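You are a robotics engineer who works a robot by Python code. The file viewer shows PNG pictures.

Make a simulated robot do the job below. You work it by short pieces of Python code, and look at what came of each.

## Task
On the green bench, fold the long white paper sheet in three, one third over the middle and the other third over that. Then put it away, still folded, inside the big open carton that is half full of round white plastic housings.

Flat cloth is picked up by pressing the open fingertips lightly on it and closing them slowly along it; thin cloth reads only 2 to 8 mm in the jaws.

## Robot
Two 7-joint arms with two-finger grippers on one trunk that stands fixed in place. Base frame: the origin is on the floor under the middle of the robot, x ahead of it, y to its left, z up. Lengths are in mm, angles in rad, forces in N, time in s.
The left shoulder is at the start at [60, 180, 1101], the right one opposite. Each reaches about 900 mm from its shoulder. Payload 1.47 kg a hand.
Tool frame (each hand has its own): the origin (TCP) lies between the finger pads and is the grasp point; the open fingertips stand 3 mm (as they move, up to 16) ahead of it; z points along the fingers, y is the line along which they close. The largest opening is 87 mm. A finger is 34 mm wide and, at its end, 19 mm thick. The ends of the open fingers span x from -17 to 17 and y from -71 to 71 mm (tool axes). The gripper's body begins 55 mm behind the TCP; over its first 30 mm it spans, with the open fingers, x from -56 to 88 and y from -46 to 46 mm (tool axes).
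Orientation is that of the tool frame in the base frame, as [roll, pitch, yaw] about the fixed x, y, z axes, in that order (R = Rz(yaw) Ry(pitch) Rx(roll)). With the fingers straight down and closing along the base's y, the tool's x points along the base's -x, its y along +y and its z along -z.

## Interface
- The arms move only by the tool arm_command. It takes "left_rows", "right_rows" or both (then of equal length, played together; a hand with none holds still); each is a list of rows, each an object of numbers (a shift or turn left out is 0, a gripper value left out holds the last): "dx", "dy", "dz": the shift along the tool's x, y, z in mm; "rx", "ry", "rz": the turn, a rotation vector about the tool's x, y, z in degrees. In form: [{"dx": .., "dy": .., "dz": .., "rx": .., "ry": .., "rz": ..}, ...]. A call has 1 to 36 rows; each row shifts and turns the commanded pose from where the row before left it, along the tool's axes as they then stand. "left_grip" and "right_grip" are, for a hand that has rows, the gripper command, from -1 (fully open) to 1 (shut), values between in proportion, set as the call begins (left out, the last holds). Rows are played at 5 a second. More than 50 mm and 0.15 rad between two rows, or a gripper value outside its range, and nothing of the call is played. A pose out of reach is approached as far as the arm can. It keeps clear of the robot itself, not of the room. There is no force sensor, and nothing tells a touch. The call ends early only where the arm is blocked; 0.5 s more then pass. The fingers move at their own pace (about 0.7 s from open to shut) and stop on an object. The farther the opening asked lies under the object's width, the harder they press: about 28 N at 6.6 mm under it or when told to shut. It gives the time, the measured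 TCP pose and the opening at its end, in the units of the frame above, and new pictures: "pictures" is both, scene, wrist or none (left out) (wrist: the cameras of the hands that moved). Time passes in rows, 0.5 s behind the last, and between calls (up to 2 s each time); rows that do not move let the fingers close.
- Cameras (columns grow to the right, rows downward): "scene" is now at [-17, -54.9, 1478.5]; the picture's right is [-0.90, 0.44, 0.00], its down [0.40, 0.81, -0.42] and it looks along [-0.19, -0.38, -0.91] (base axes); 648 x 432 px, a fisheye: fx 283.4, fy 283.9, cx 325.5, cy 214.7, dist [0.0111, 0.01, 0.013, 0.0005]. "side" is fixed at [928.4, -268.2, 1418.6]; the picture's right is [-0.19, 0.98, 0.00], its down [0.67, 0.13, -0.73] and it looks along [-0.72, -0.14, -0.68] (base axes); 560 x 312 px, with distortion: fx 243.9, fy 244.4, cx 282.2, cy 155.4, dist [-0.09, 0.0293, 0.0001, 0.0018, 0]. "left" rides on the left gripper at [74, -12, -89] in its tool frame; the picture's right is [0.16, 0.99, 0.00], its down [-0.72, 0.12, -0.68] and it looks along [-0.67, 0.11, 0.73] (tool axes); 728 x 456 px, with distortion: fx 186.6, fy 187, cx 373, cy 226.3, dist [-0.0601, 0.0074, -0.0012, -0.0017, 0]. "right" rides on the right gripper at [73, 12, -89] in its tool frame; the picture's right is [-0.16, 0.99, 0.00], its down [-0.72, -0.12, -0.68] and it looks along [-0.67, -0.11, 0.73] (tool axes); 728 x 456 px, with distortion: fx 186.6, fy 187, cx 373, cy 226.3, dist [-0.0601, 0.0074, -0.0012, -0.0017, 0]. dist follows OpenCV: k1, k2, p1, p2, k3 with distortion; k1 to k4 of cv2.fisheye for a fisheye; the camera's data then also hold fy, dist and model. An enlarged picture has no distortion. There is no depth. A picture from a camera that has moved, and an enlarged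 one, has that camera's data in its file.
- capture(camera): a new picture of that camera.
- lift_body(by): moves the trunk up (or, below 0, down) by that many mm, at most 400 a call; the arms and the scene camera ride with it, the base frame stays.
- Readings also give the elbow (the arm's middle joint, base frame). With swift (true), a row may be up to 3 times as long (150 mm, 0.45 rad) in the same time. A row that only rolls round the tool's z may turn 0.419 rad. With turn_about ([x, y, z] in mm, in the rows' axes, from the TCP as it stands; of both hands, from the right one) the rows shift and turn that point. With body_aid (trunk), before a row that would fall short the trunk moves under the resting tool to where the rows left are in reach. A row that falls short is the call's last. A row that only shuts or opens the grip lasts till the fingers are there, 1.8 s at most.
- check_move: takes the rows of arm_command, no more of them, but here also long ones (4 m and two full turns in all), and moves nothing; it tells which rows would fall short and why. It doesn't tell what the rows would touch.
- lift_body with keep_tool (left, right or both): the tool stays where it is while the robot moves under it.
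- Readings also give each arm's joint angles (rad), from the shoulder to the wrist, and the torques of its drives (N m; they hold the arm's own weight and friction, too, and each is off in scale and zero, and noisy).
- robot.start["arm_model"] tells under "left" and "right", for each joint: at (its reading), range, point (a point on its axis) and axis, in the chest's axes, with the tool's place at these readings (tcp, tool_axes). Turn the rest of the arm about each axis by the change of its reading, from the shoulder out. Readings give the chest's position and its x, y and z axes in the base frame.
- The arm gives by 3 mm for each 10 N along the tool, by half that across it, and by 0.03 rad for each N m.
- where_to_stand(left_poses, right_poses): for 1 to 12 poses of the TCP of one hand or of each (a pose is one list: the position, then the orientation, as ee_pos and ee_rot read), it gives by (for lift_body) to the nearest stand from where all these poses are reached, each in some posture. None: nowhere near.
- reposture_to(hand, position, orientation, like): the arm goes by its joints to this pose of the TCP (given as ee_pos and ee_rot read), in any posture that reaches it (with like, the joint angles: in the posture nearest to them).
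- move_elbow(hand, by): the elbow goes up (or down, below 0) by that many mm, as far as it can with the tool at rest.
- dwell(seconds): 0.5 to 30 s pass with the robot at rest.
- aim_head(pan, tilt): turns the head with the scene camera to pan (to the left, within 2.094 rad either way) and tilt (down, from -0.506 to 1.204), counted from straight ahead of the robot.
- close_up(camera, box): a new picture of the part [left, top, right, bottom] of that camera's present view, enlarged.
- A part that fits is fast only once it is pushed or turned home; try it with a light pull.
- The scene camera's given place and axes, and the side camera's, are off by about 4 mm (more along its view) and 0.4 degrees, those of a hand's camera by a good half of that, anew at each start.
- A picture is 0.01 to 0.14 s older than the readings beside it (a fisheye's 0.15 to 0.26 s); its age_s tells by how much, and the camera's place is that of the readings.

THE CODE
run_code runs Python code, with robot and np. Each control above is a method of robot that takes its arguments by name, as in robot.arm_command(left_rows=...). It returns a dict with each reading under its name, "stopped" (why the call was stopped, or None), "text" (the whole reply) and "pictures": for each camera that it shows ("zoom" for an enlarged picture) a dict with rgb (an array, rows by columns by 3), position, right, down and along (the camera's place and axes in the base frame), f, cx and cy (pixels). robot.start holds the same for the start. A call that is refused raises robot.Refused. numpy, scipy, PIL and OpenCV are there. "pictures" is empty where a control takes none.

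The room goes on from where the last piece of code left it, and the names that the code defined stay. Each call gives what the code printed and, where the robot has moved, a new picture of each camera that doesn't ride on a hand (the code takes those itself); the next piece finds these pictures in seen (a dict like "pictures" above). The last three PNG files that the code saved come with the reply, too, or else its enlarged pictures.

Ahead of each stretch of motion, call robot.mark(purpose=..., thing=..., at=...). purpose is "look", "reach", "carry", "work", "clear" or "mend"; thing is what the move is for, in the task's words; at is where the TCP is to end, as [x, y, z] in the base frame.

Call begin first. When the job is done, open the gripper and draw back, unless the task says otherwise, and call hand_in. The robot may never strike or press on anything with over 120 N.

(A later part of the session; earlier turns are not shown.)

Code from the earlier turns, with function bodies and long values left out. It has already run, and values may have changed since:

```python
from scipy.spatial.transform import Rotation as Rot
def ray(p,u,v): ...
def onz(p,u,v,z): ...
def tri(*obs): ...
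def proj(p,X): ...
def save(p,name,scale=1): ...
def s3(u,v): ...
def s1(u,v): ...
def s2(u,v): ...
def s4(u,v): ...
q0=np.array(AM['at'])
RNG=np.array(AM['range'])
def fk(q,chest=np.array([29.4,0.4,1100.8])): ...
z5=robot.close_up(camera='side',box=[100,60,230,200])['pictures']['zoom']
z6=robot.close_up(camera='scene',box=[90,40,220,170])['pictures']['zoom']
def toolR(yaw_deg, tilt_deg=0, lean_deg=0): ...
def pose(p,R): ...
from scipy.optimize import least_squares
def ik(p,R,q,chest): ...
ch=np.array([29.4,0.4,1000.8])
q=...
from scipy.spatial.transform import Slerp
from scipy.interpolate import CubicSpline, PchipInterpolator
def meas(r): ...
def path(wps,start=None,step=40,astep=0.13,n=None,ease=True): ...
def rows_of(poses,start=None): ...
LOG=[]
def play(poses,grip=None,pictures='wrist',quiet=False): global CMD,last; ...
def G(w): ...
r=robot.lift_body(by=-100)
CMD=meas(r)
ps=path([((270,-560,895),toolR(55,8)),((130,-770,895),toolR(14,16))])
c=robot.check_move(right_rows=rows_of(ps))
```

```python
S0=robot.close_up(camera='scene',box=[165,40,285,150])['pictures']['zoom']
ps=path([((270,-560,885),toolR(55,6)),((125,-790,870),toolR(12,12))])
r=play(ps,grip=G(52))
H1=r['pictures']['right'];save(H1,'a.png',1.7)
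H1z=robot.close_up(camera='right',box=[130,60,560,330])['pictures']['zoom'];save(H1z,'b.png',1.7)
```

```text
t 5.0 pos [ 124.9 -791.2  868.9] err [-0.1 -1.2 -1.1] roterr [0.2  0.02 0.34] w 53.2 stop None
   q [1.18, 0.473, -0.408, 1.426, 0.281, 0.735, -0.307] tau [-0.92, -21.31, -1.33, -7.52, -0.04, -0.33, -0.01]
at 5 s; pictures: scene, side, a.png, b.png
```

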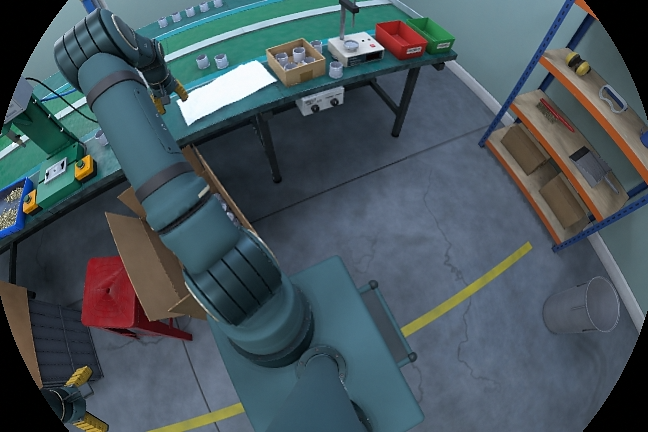

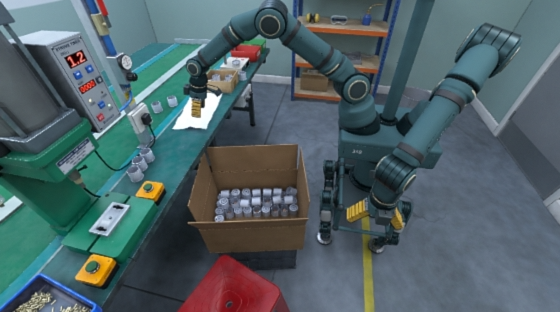

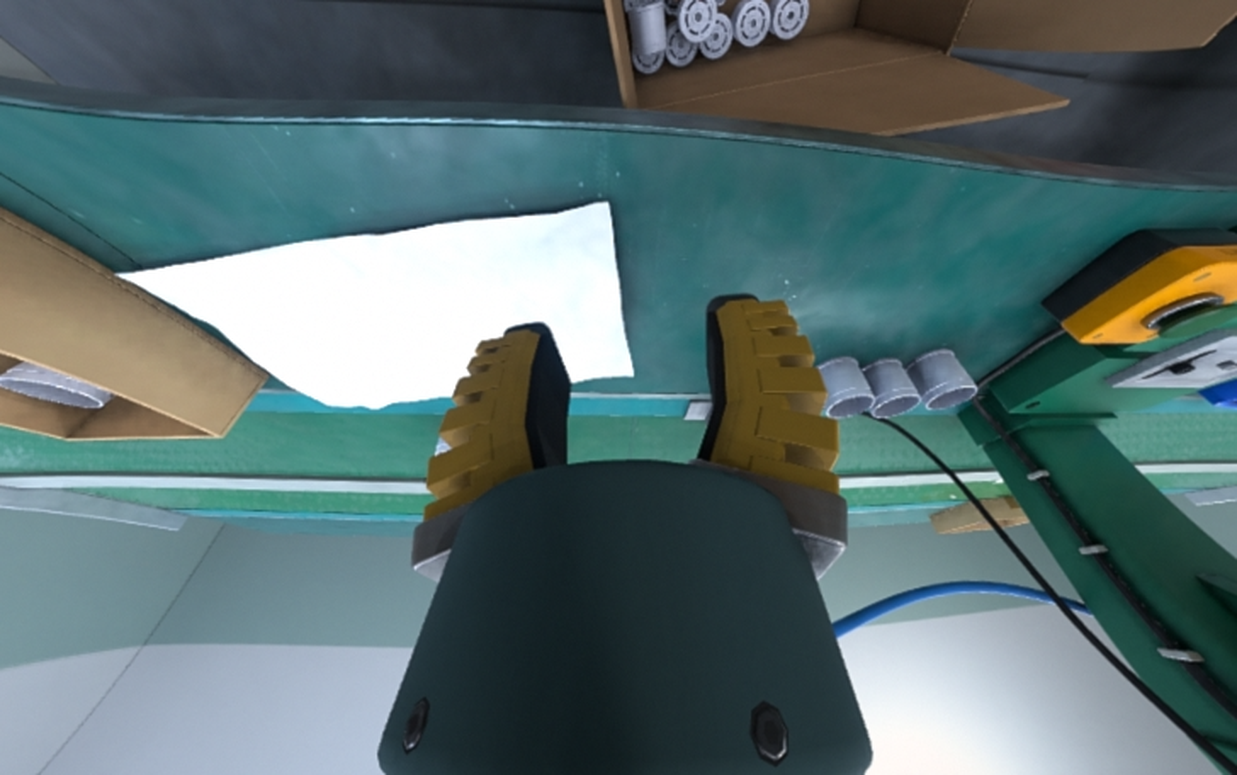

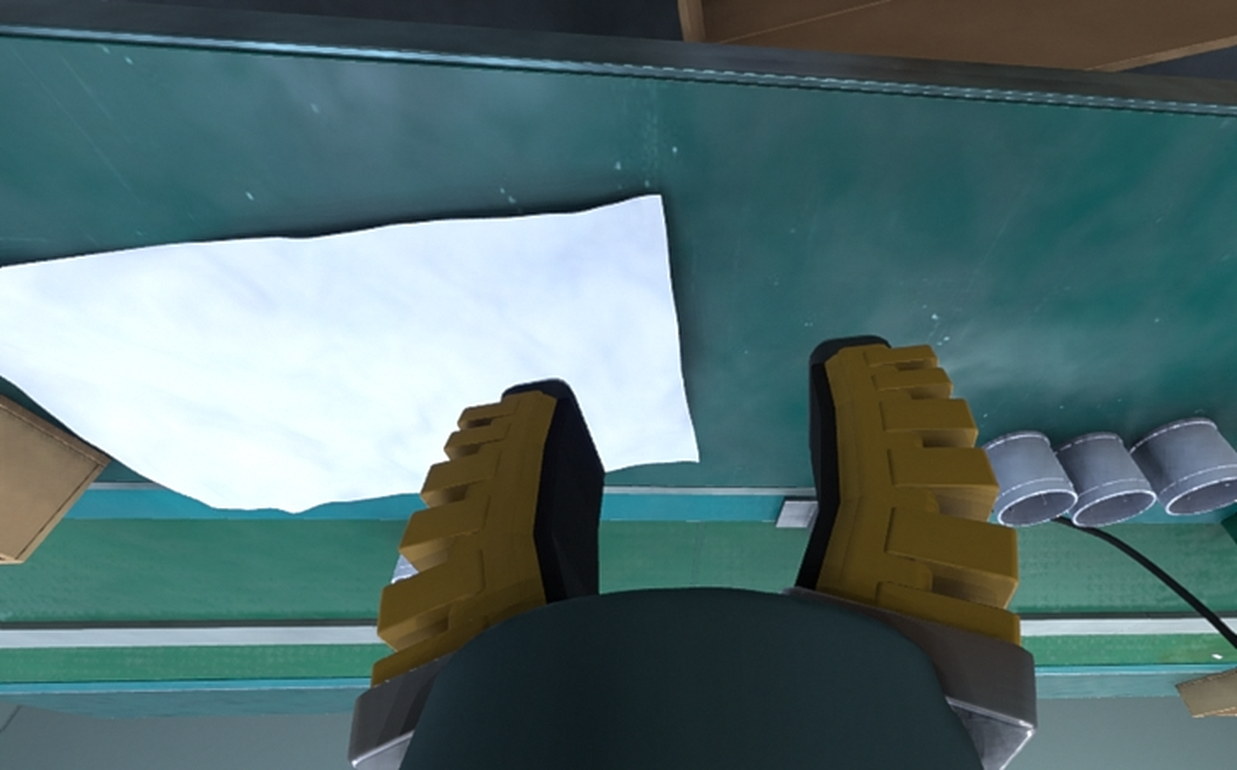

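```python
def h(u,v): return (H1z,u/1.7,v/1.7)
print('NF',tri(h(661,195),s2(591,553)),tri(h(661,195),s1(281,796)),tri(h(661,195),s1(281,796),s2(591,553)))
print('NB',tri(h(698,461),s2(202,547)),tri(h(698,461),s1(153,580)))
# specks on the bench
print('speck a',tri(h(675,149),s2(617,572)),tri(h(675,149),s1(283,828)))
print('speck b',tri(h(619,165),s2(622,547)),tri(h(619,165),s1(324,801)))
print('speck c',tri(h(249,195),s2(707,370)),tri(h(249,195),s1(588,684)))
def toolpt(p,r,u,v,x):
    o,d=ray(p,u,v);P,R=meas(r);o=R.T@(o-P);d=R.T@d;return (o+d*(x-o[0])/d[0]).round(1)
for uv in [(558,379),(504,391),(828,340),(884,338),(811,360),(572,392)]:
    print(uv,toolpt(H1z,last,uv[0]/1.7,uv[1]/1.7,17),toolpt(H1z,last,uv[0]/1.7,uv[1]/1.7,14))
for uv in [(0,27),(600,66),(1236,104)]: print(onz(*h(*uv),755).round(1))
```

```text
NF (array([ 114.3, -781.6,  756.5]), [2.6, 2.6]) (array([ 113.9, -774.8,  779. ]), [1.4, 1.4]) (array([ 115.4, -782.1,  762.7]), [0.6, 7.1, 6.8])
NB (array([ 138. , -943.9,  755.1]), [1.9, 1.9]) (array([ 142.2, -983.3,  733.5]), [5.0, 5.0])
speck a (array([ 119.1, -768.7,  751.8]), [2.3, 2.3]) (array([ 118.7, -764. ,  771.8]), [0.9, 0.9])
speck b (array([  99.1, -775.7,  749.2]), [2.3, 2.3]) (array([  99.3, -770.6,  770.9]), [2.6, 2.6])
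speck c (array([ -40.7, -794.5,  745.8]), [1.8, 1.8]) (array([ -32.9, -793.3,  759.2]), [3.7, 3.7])
(558, 379) [ 17.  -31.3  11.5] [ 14.  -33.7  16.9]
(504, 391) [ 17.  -44.6   9.4] [ 14.  -47.7  14.7]
(828, 340) [17.  33.3 11.6] [14.  34.4 17. ]
(884, 338) [17.  45.   8.9] [14.  46.7 14.2]
(811, 360) [17.  28.1  3.9] [14.  29.   8.9]
(572, 392) [ 17.  -26.4   4.5] [ 14.  -28.5   9.6]
[ -70.  -748.8  755. ]
[  96.5 -748.7  755. ]
[ 305.8 -747.7  755. ]
at 5 s; pictures: none, as the robot has not moved
```

```python
YAW=8.3
U=np.array([np.cos(np.radians(YAW)),np.sin(np.radians(YAW)),0]);V=np.array([-U[1],U[0],0]);Z=np.array([0,0,1.])
R1=toolR(YAW,18)
ps=path([((104,-855,825),toolR(9,17)),((99,-871,793),R1)],step=30)
print(robot.check_move(right_rows=rows_of(ps))['text'])
r=play(ps)
H2=r['pictures']['right']
H2z=robot.close_up(camera='right',box=[130,60,560,330])['pictures']['zoom'];save(H2z,'b.png',1.7)
sd=robot.close_up(camera='side',box=[160,80,250,135])['pictures']['zoom'];save(sd,'a.png',2)
```

```text
every row is in reach
t 6.4 pos [  96.9 -869.4  792.1] err [-2.1  1.6 -0.9] roterr [ 0.4   0.09 -0.05] w 53.2 stop None
   q [1.34, 0.749, -0.347, 1.122, 0.405, 0.665, -0.339] tau [-1.21, -24.59, -1.37, -7.72, 0.1, -0.4, -0.04]
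at 6 s; pictures: scene, side, b.png, a.png
```

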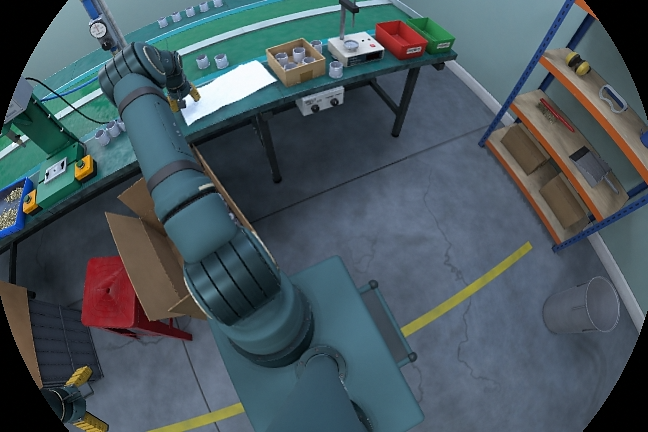

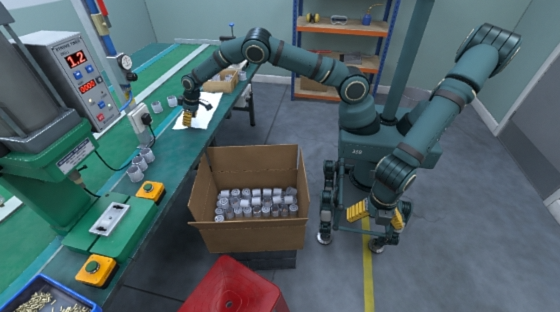

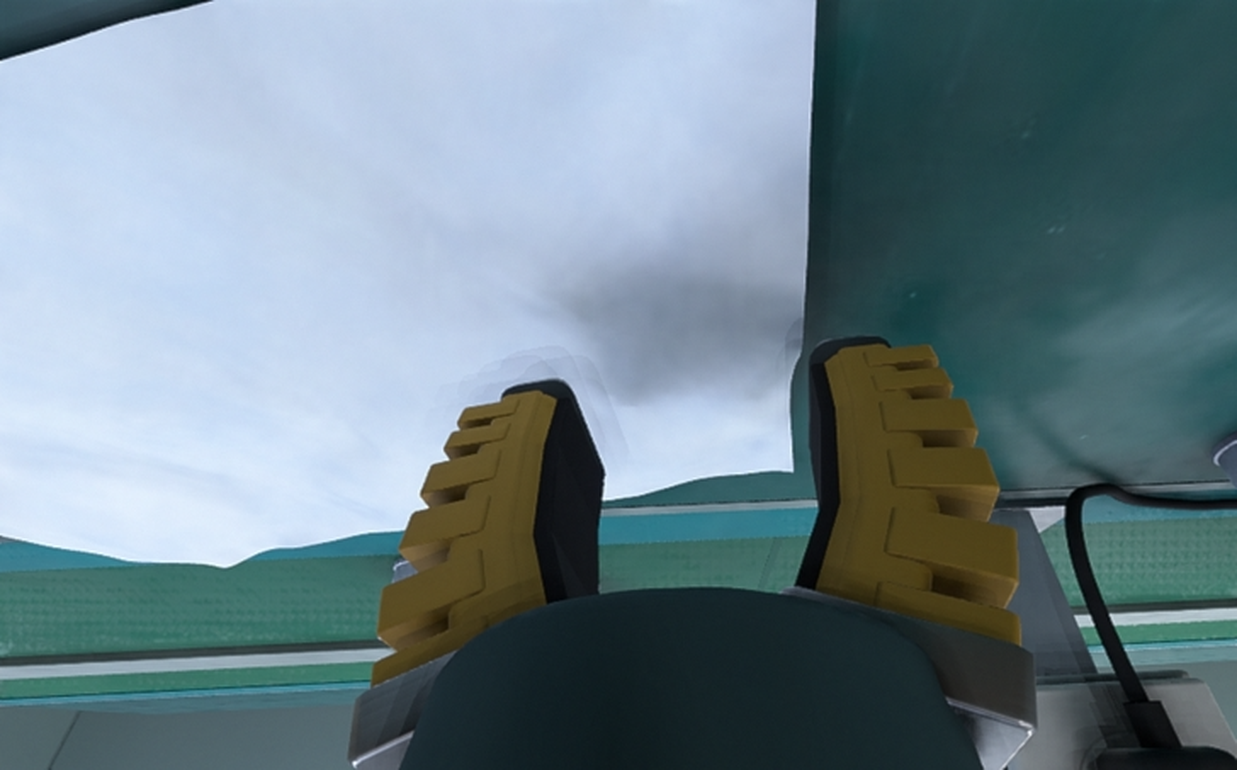

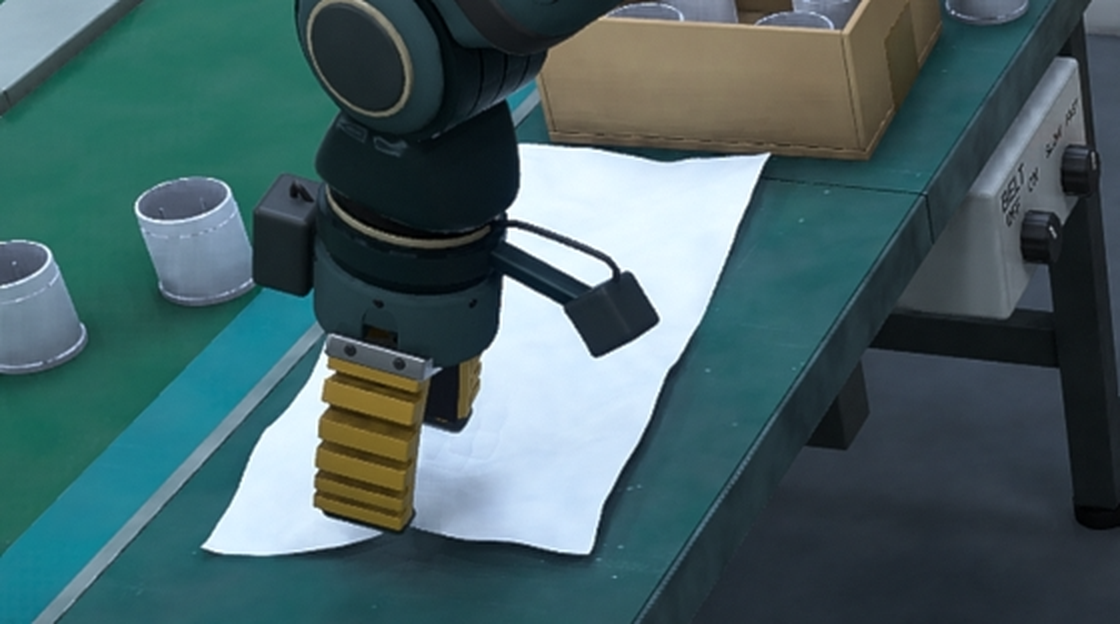

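```python
def h2(u,v): return (H2z,u/1.7,v/1.7)
print('speck d',tri(h(777,282),h2(912,295)))
print('speck e',tri(h(765,233),h2(906,145)))
print('speck f',tri(h(830,231),h2(1026,135)),tri(h(808,324),h2(1083,437)))
print('NB',tri(h(698,461),h2(793,472)))
print('bump back',tri(h(297,513),h2(228,568)))
for uv in [(1055,229),(1026,135),(912,295),(1083,437)]:
    X=onz(*h2(*uv),750);print(uv,X.round(1),(proj(H1z,X)*1.7).round())
for uv in [(816,0),(808,200),(802,350),(791,400),(793,472)]:
    print([onz(*h2(*uv),z).round(1) for z in (755,765)])
H2f=robot.close_up(camera='right',box=[250,0,560,200])['pictures']['zoom'];save(H2f,'a.png',1.5)
```

```text
speck d (array([ 156.3, -833.1,  759.6]), [17.3, 17.3])
speck e (array([ 175.1, -852.4,  668.5]), [9.2, 9.2])
speck f (array([ 209.5, -844.7,  679.4]), [9.7, 9.7]) (array([ 156.4, -812.6,  813.9]), [16.2, 16.2])
NB (array([ 138.2, -948.7,  753.5]), [0.3, 0.3])
bump back (array([-128.1, -990.4,  768.5]), [0.4, 0.4])
(1055, 229) [ 184.7 -842.2  750. ] [[807. 322.]]
(1026, 135) [ 165.3 -821.3  750. ] [[776. 281.]]
(912, 295) [ 156.9 -860.1  750. ] [[745. 350.]]
(1083, 437) [ 257.3 -936.3  750. ] [[882. 447.]]
[array([ 117.3, -798.9,  755. ]), array([ 115. , -796.1,  765. ])]
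[array([ 122., -830.,  755.]), array([ 119.2, -824.1,  765. ])]
[array([ 128.6, -874.1,  755. ]), array([ 125.2, -863.7,  765. ])]
[array([ 129.1, -897.1,  755. ]), array([ 125.6, -884.4,  765. ])]
[array([ 137.7, -945.7,  755. ]), array([ 133.3, -928. ,  765. ])]
at 6 s; pictures: a.png
```

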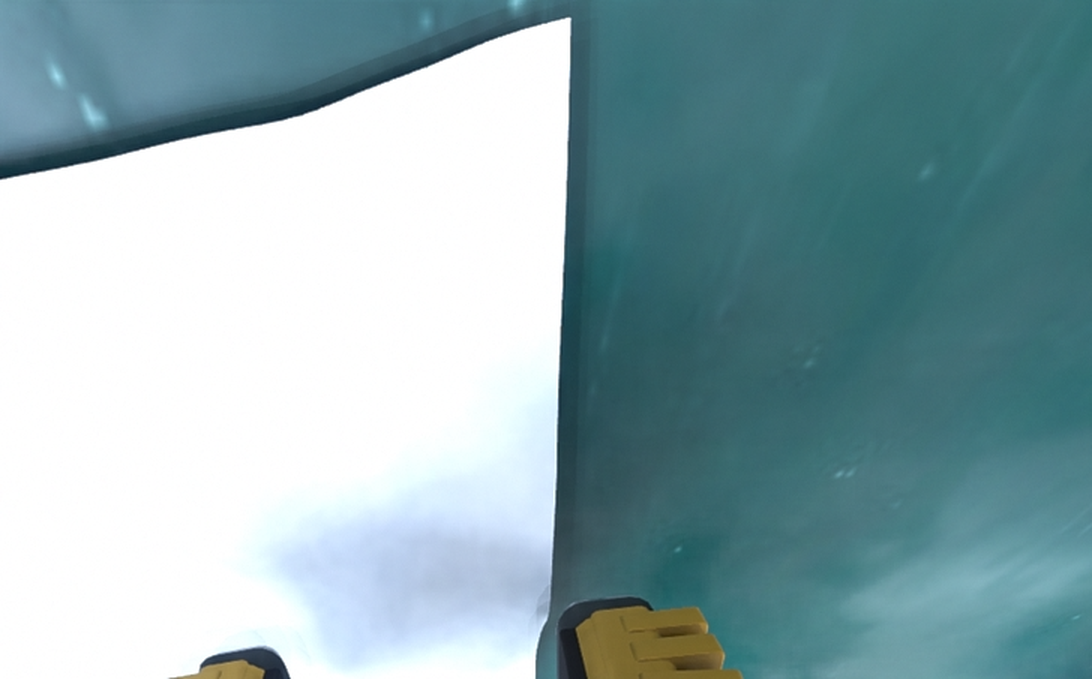

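```python
def h2f(u,v): return (H2f,u/1.5,v/1.5)
print(tri(h(808,324),h2(1055,229)),tri(h(777,282),h2(1026,135)))
print(tri(h(765,233),h2f(927,171)),tri(h(512,199),h2f(95,117)),tri(h(502,190),h2f(57,73)),tri(h(647,184),h2f(517,4)))
print('NF',tri(h(661,195),h2f(571,17)))
```

```text
(array([ 185.4, -843.1,  749.5]), [0.4, 0.4]) (array([ 166.2, -822.1,  748.9]), [0.2, 0.2])
(array([ 153.7, -791.8,  768.4]), [1.3, 1.3]) (array([  59.1, -790.7,  751.3]), [0.0, 0.0]) (array([  56.7, -787.1,  752.3]), [0.1, 0.1]) (array([ 109.5, -783.3,  750.7]), [0.1, 0.1])
NF (array([ 114.6, -783.5,  757.9]), [0.4, 0.4])
at 6 s; pictures: none, as the robot has not moved
```

```python
ps=[(np.array([100,-872,z],float),R1) for z in (781,773,769,767)]
r=play(ps)
def views(hbox=[200,80,520,300],sbox=[160,80,250,135],cbox=None):
    global HZ,SD,SC
    HZ=robot.close_up(camera='right',box=hbox)['pictures']['zoom'];save(HZ,'a.png',1.5)
    SD=robot.close_up(camera='side',box=sbox)['pictures']['zoom'];save(SD,'b.png',2)
    if cbox:
        SC=robot.close_up(camera='scene',box=cbox)['pictures']['zoom'];save(SC,'c.png',1.5)
views()
```

```text
t 7.4 pos [  99.4 -872.4  768.4] err [-0.6 -0.4  1.4] roterr [ 0.05  0.15 -0.03] w 53.6 stop None
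   q [1.349, 0.799, -0.335, 1.098, 0.414, 0.635, -0.34] tau [-1.03, -20.61, -1.7, -6.27, -0.01, -0.28, 0.08]
at 8 s; pictures: scene, side, a.png, b.png
```

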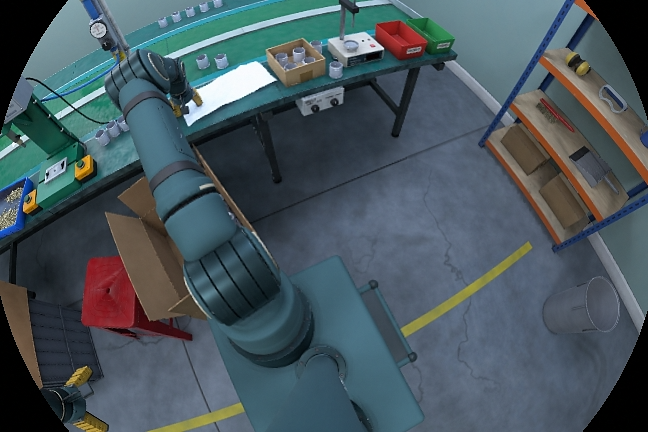

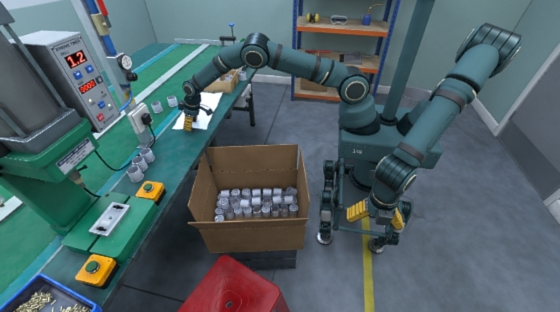

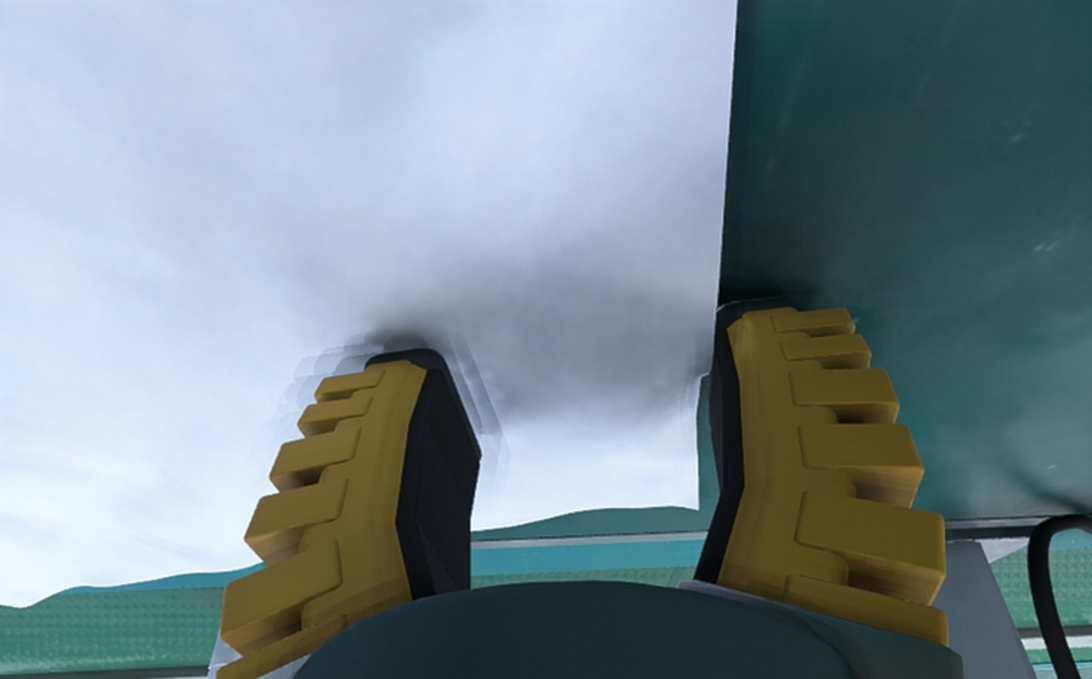

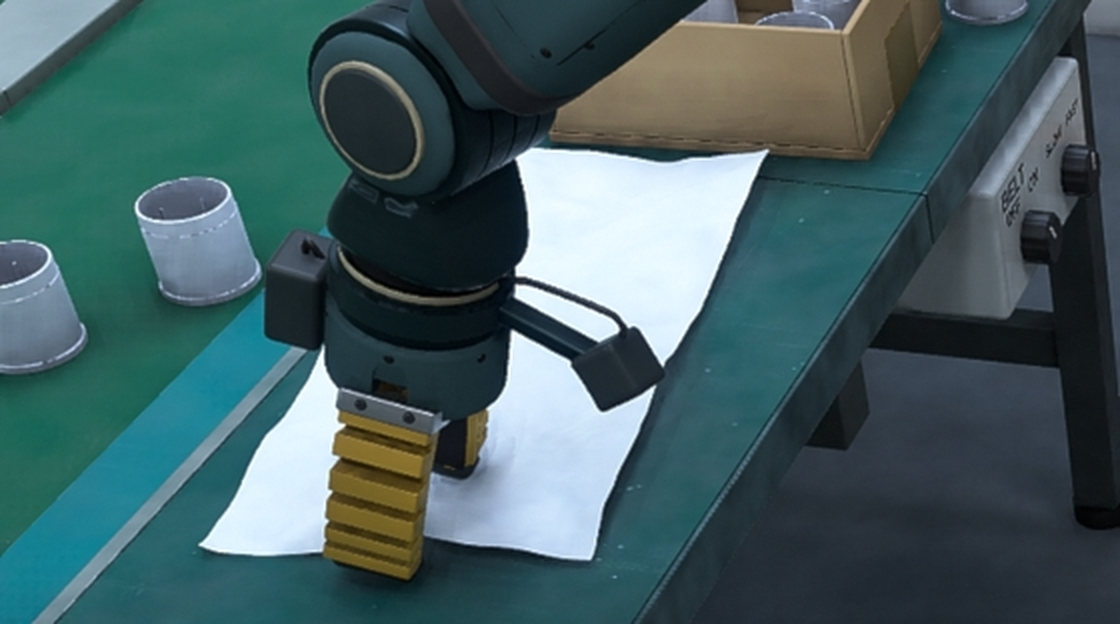

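```python
robot.mark(purpose='work',thing='pinch the near end of the paper sheet',at=[100,-872,768])
for w in (43,33,23):
    r=play([(CMD[0],R1)],grip=G(w))
views()
```

```text
t 8.5 pos [  97.9 -871.4  768.4] err [-2.1  0.6  1.4] roterr [-0.05  0.41 -0.23] w 43.9 stop None
   q [1.346, 0.799, -0.342, 1.098, 0.408, 0.632, -0.337] tau [-2.18, -20.67, 0.22, -5.42, 0.41, 0.15, 0.04]
t 10.3 pos [  97.8 -871.8  768.7] err [-2.2  0.2  1.7] roterr [-0.32  0.26 -0.08] w 34.4 stop None
   q [1.349, 0.798, -0.337, 1.1, 0.412, 0.63, -0.34] tau [-1.61, -20.75, -0.08, -5.34, 0.38, 0.02, 0.07]
t 10.9 pos [  97.9 -871.6  768.5] err [-2.1  0.4  1.5] roterr [ 0.05  0.54 -0.09] w 23.5 stop None
   q [1.344, 0.799, -0.344, 1.094, 0.408, 0.637, -0.333] tau [-2.13, -19.96, -0.12, -6.09, 0.35, 0.28, 0.12]
at 12 s; pictures: scene, side, a.png, b.png
```

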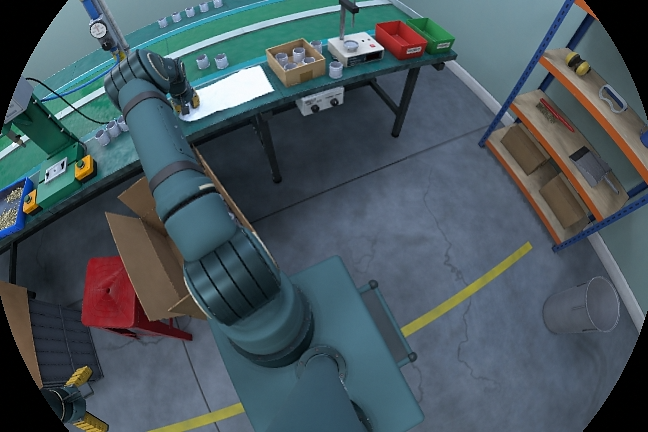

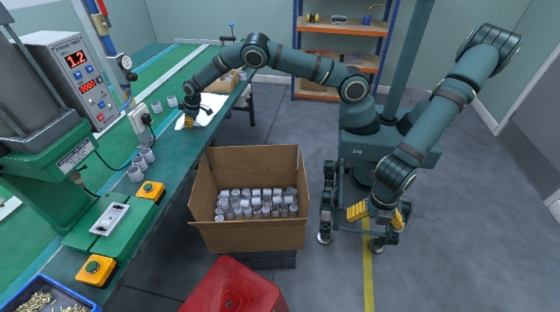

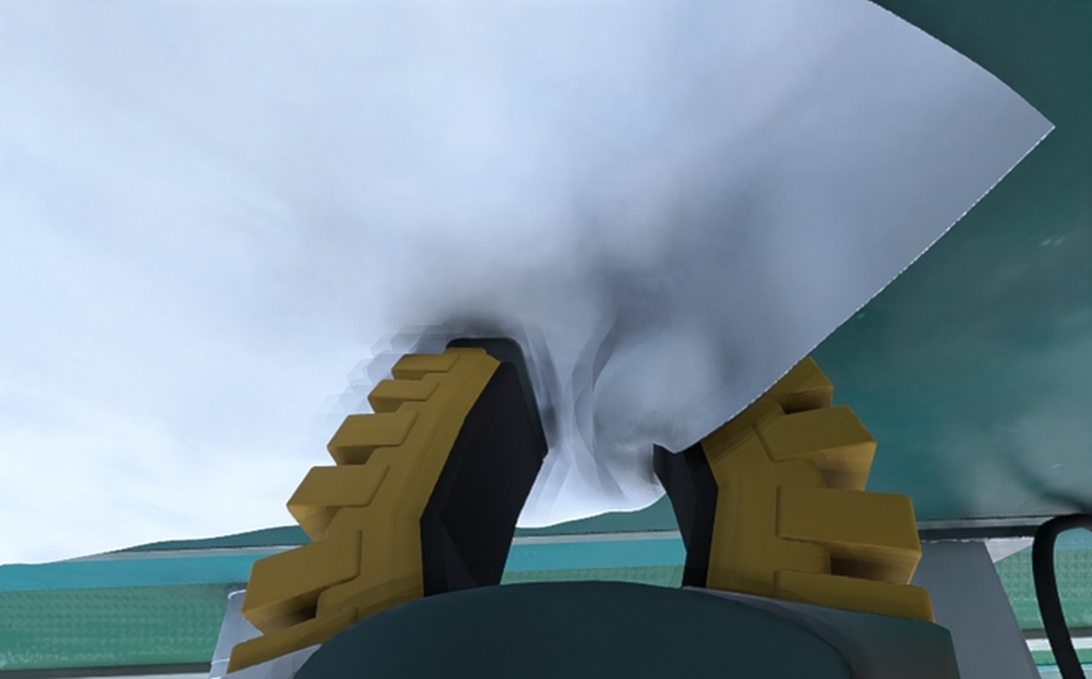

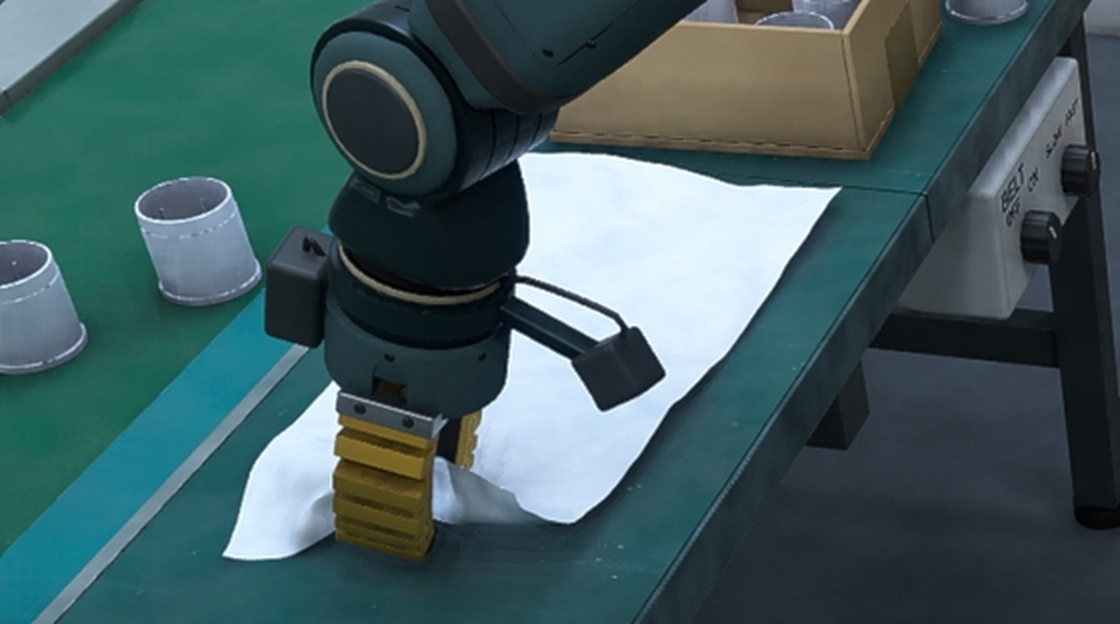

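```python
r=play([(CMD[0],R1)],grip=G(12))
r=play([(CMD[0],R1)],grip=1)
views(hbox=[170,20,560,300],cbox=[165,40,285,150])
```

```text
t 12.3 pos [  98.4 -871.7  768.1] err [-1.6  0.3  1.1] roterr [-0.22  0.39 -0.17] w 14.4 stop None
   q [1.344, 0.799, -0.342, 1.1, 0.408, 0.628, -0.335] tau [-1.09, -20.45, 0.0, -6.08, 0.26, 0.07, 0.0]
t 13.4 pos [  99.5 -872.1  767.2] err [-0.5 -0.1  0.2] roterr [ 0.    0.03 -0.22] w 0.0 stop None
   q [1.347, 0.799, -0.335, 1.098, 0.414, 0.632, -0.337] tau [-0.05, -21.27, -1.79, -6.48, -0.09, -0.35, 0.0]
at 14 s; pictures: scene, side, a.png, b.png, c.png
```

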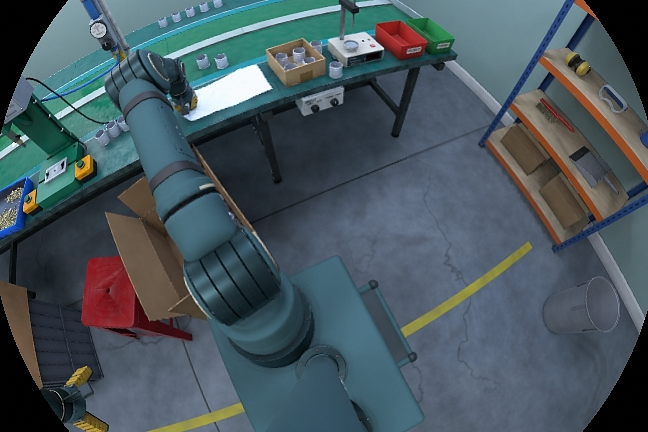

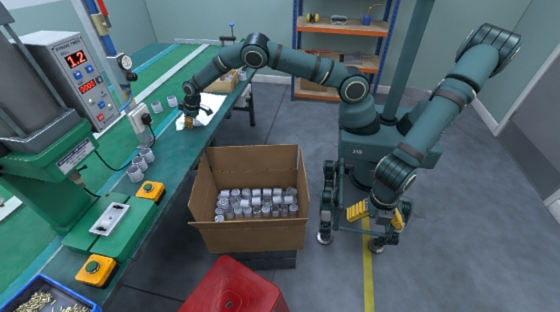

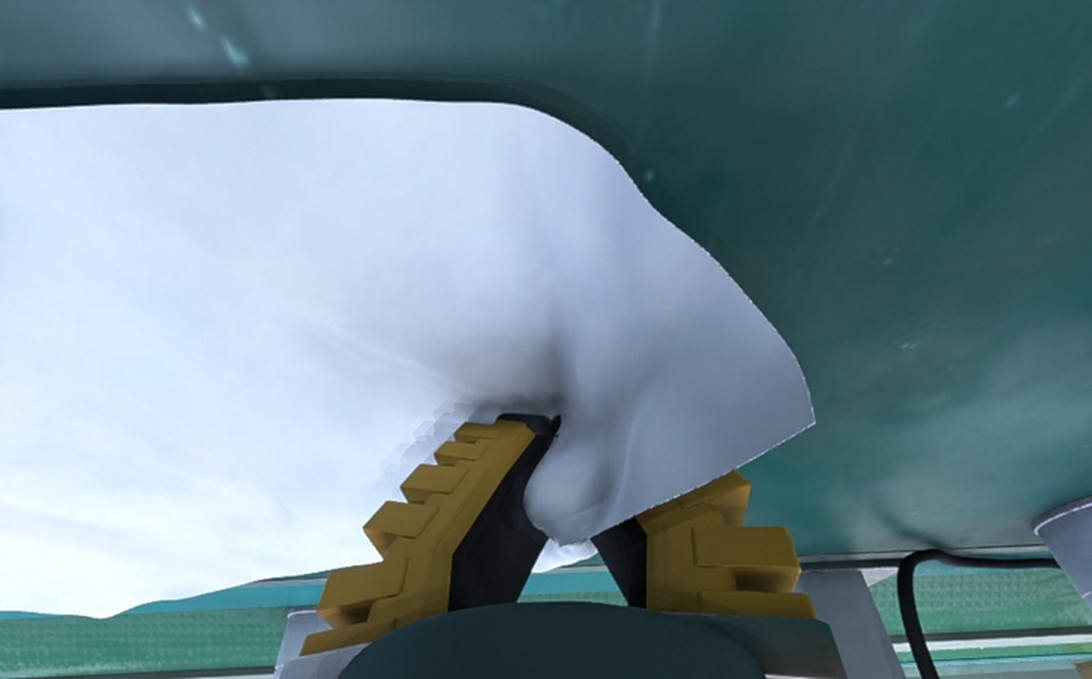

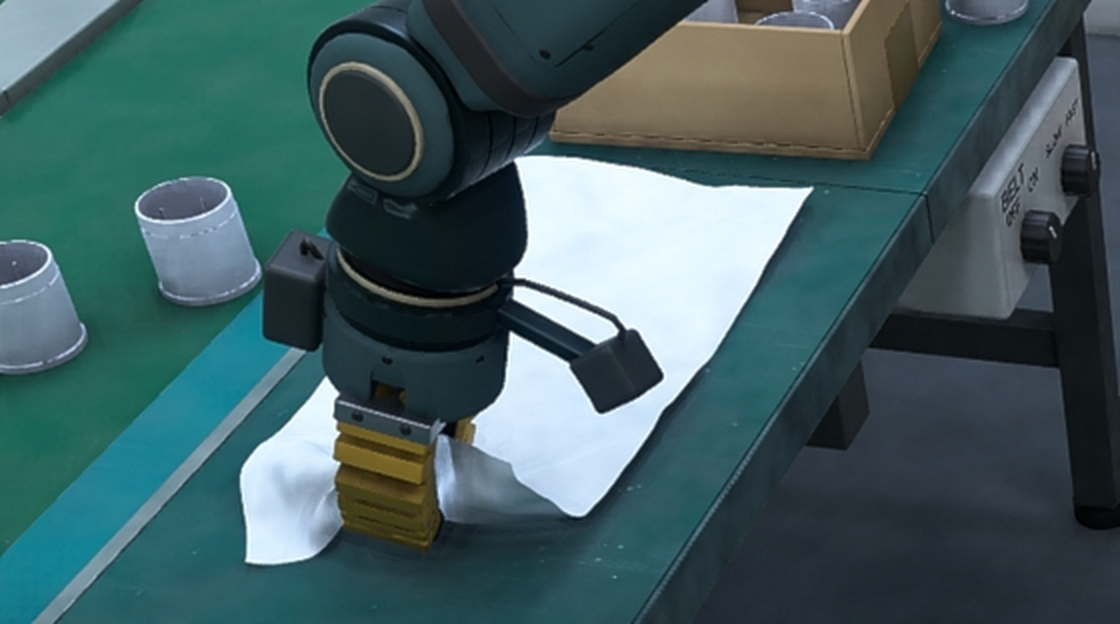

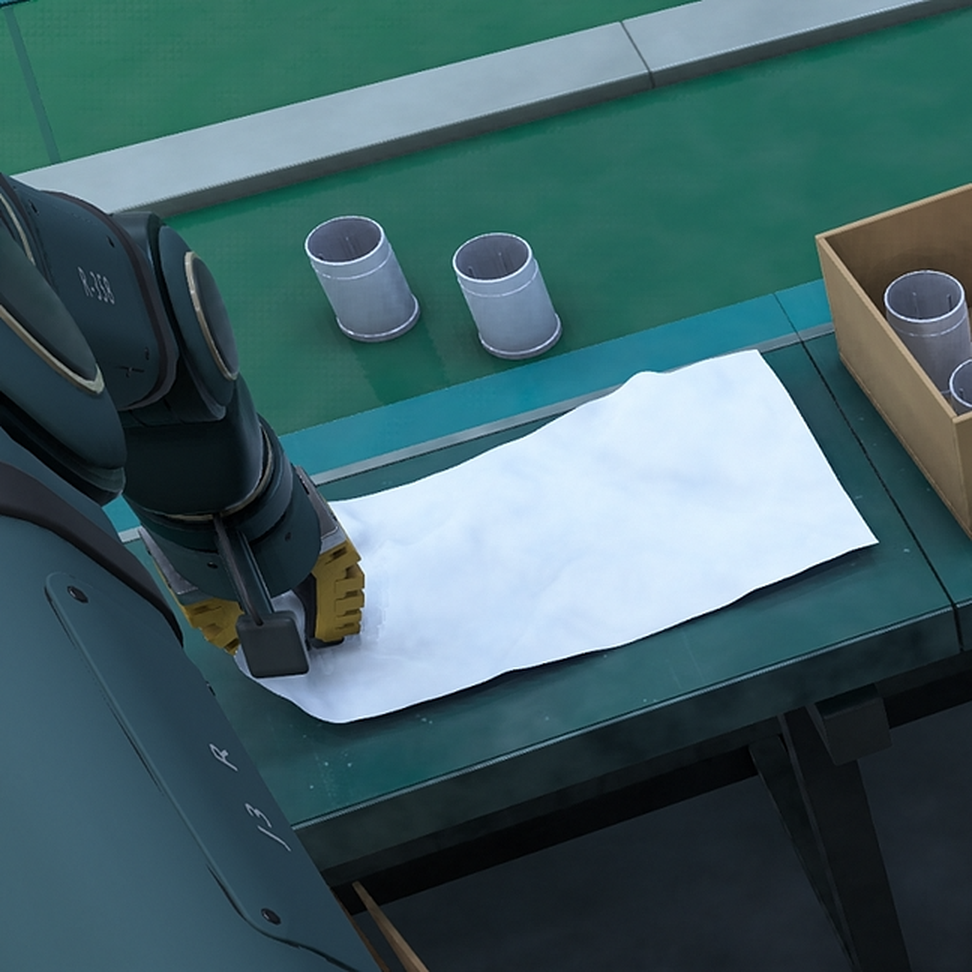

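```python
def sd(u,v): return (SD,u/2,v/2)
def sc(u,v): return (SC,u/1.5,v/1.5)
def hz(u,v): return (HZ,u/1.5,v/1.5)
print('FF',tri(sd(812,187),sc(878,543)),'FB',onz(*sc(757,350),763).round(1))
robot.mark(purpose='work',thing='fold the near third of the paper sheet over the middle',at=[25,-860,785])
ps=path([((120,-866,790),toolR(7,18,0)),((152,-854,812),toolR(5,17,0))],n=6)
r=play(ps)
views(hbox=[130,0,600,320],sbox=[150,80,250,145],cbox=[150,50,285,160])
```

```text
FF (array([-185.6, -795.8,  766. ]), [5.1, 5.1]) FB [-183.4 -982.7  763. ]
t 15.9 pos [ 152.9 -855.5  808.8] err [ 0.9 -1.5 -3.2] roterr [-0.19 -0.05  0.18] w 0.0 stop None
   q [1.187, 0.712, -0.429, 1.171, 0.356, 0.667, -0.159] tau [-0.98, -23.25, -1.89, -8.12, 0.04, -0.31, -0.06]
at 17 s; pictures: scene, side, a.png, b.png, c.png
```

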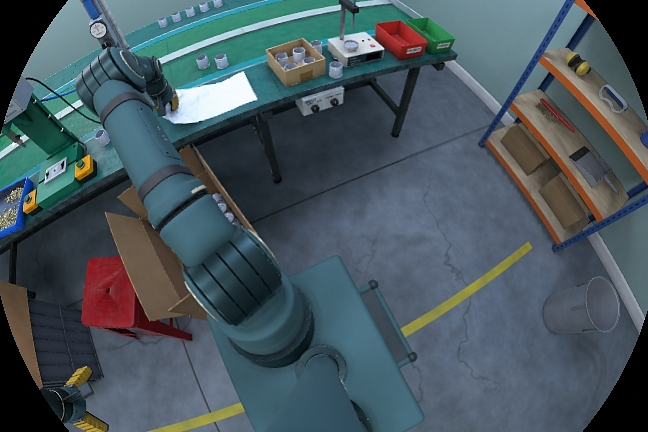

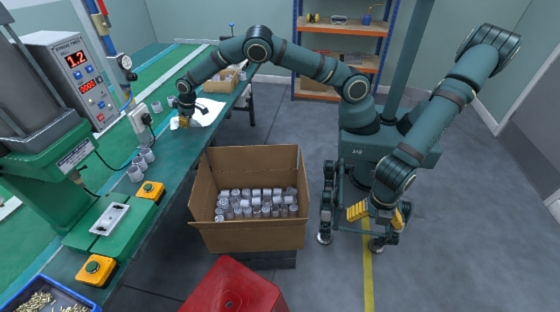

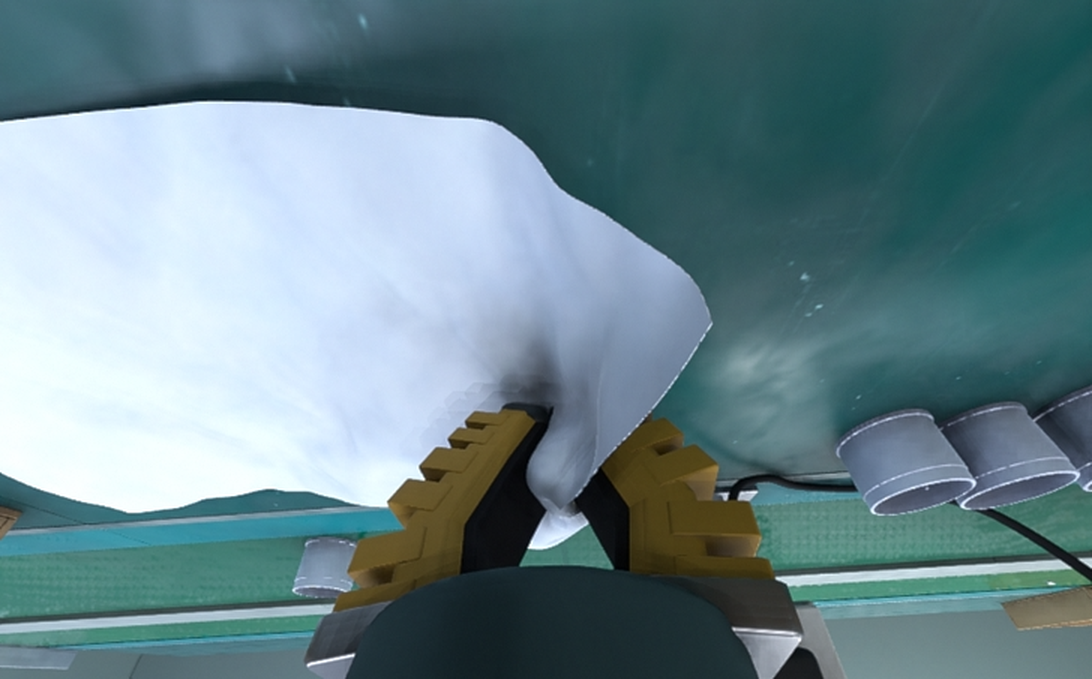

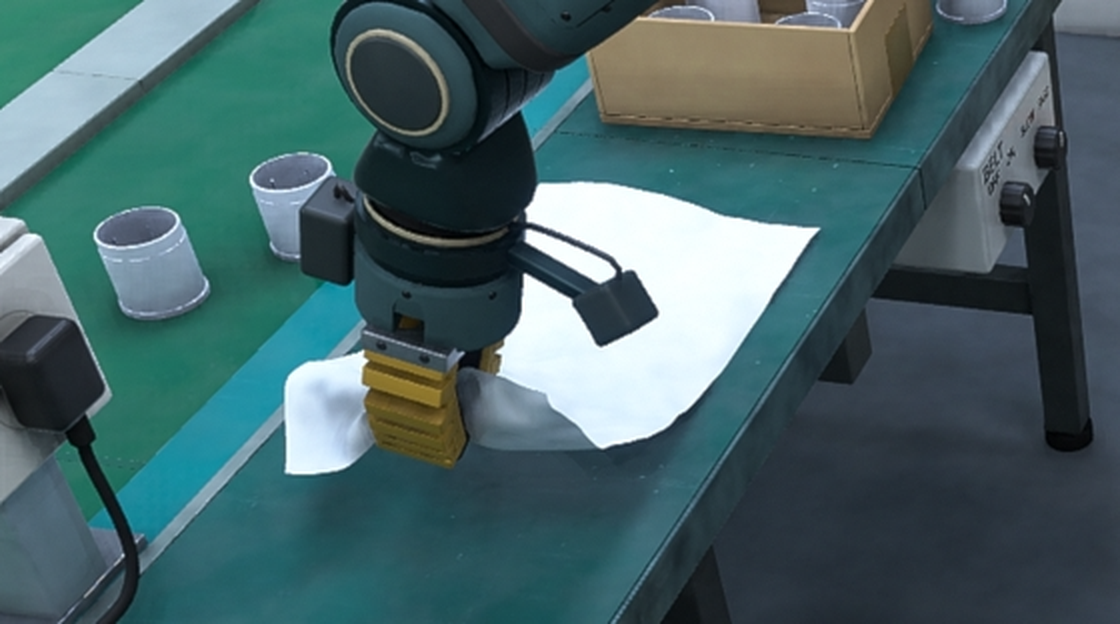

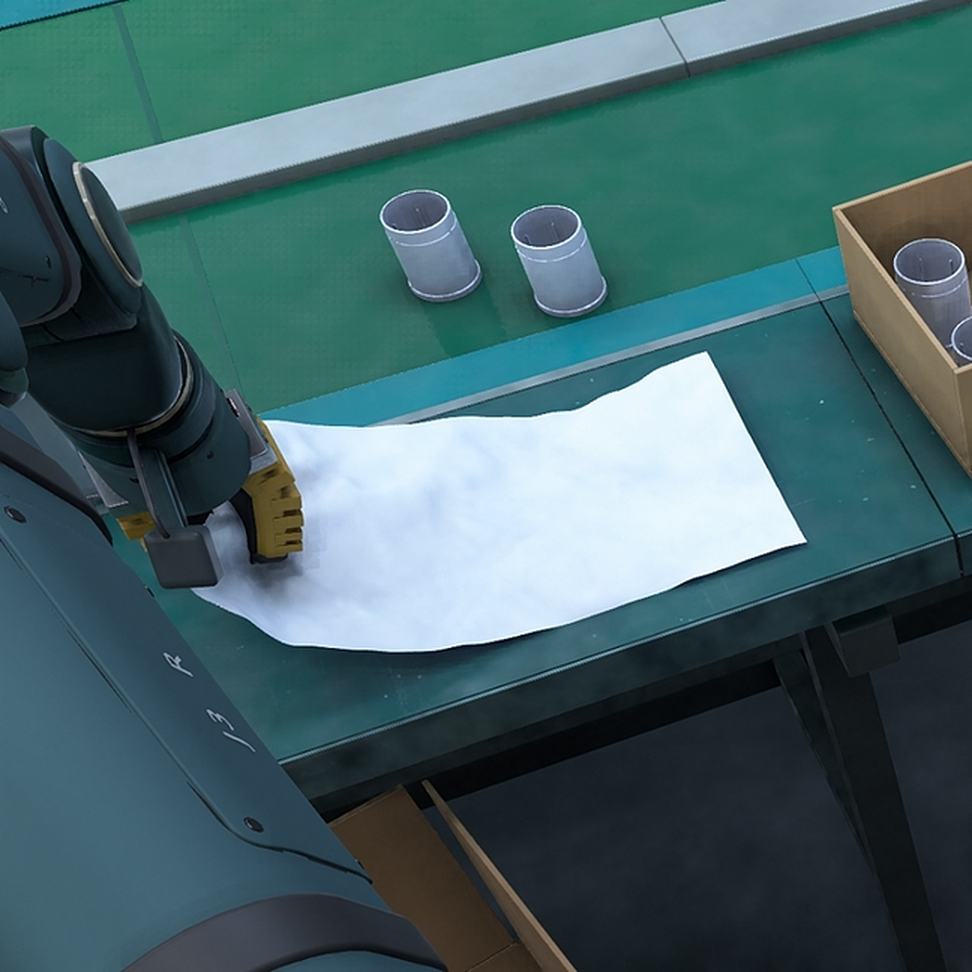

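```python
FF=tri(sd(820,228),sc(806,542));print('FF',FF)
for z in (755,760,765): print(z,'FF',onz(*sc(806,542),z).round(1),'FB',onz(*sc(707,352),z).round(1),onz(*sc(560,627),z).round(1),onz(*sc(570,411),z).round(1))
print('corner front',tri(hz(712,323),sd(548,394)),'kink',tri(hz(492,121),sd(603,448)),tri(hz(492,121),sc(290,645)))
for uv in [(0,120),(100,111),(200,101),(300,103)]: print(onz(*hz(*uv),757).round(1))
print('bench edge by scene',onz(*sc(952,541),750.5).round(1),onz(*sc(283,764),750.5).round(1))
```

```text
FF (array([-126.2, -777.2,  758.6]), [5.8, 5.8])
755 FF [-128.6 -790.1  755. ] FB [-129.5 -976.   755. ] [  19.9 -788.5  755. ] [ -35.9 -960.9  755. ]
760 FF [-127.7 -784.3  760. ] FB [-128.6 -968.6  760. ] [  19.6 -782.6  760. ] [ -35.7 -953.7  760. ]
765 FF [-126.8 -778.4  765. ] FB [-127.7 -961.3  765. ] [  19.3 -776.8  765. ] [ -35.6 -946.4  765. ]
corner front (array([ 170.4, -779.3,  841.5]), [2.7, 2.7]) kink (array([ 146.3, -775.7,  793.2]), [2.6, 2.6]) (array([ 147.2, -775.3,  807.5]), [1.8, 1.8])
[  34.2 -778.7  757. ]
[  57.3 -779.   757. ]
[  80.3 -779.1  757. ]
[ 101.7 -780.9  757. ]
bench edge by scene [-207.3 -758.1  750.5] [ 183.3 -762.6  750.5]
at 17 s; pictures: none, as the robot has not moved
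```

```python
Rg=CMD[1].copy()
def lean(R,deg,axis=np.array([0,1.,0])): return Rot.from_rotvec(-axis*np.radians(deg)).as_matrix()@R
def tip(p,R,off=np.array([0,0,12.])): return (np.array(p,float)-R@off,R)
t0=CMD[0]+Rg@np.array([0,0,12.]);print(t0)
yy=t0[1]
ps=path([tip((135,yy,828),lean(Rg,8)),tip((95,yy,846),lean(Rg,22)),tip((58,yy,838),lean(Rg,35))],n=10)
print(robot.check_move(right_rows=rows_of(ps))['text'])
r=play(ps)
views(hbox=[130,0,600,320],sbox=[150,80,250,145],cbox=[150,50,285,160])
```

```text
[ 152.30578248 -857.49510971  800.52434293]
every row is in reach
t 21.8 pos [  49.6 -853.2  847.6] err [-1.6  0.8  0.4] roterr [ 0.24 -0.1  -0.02] w 0.0 stop None
   q [1.784, 0.693, 0.019, 1.141, 0.918, 0.972, -0.724] tau [1.47, -23.81, 0.72, -7.9, 0.63, 0.27, 0.04]
at 23 s; pictures: scene, side, a.png, b.png, c.png
```

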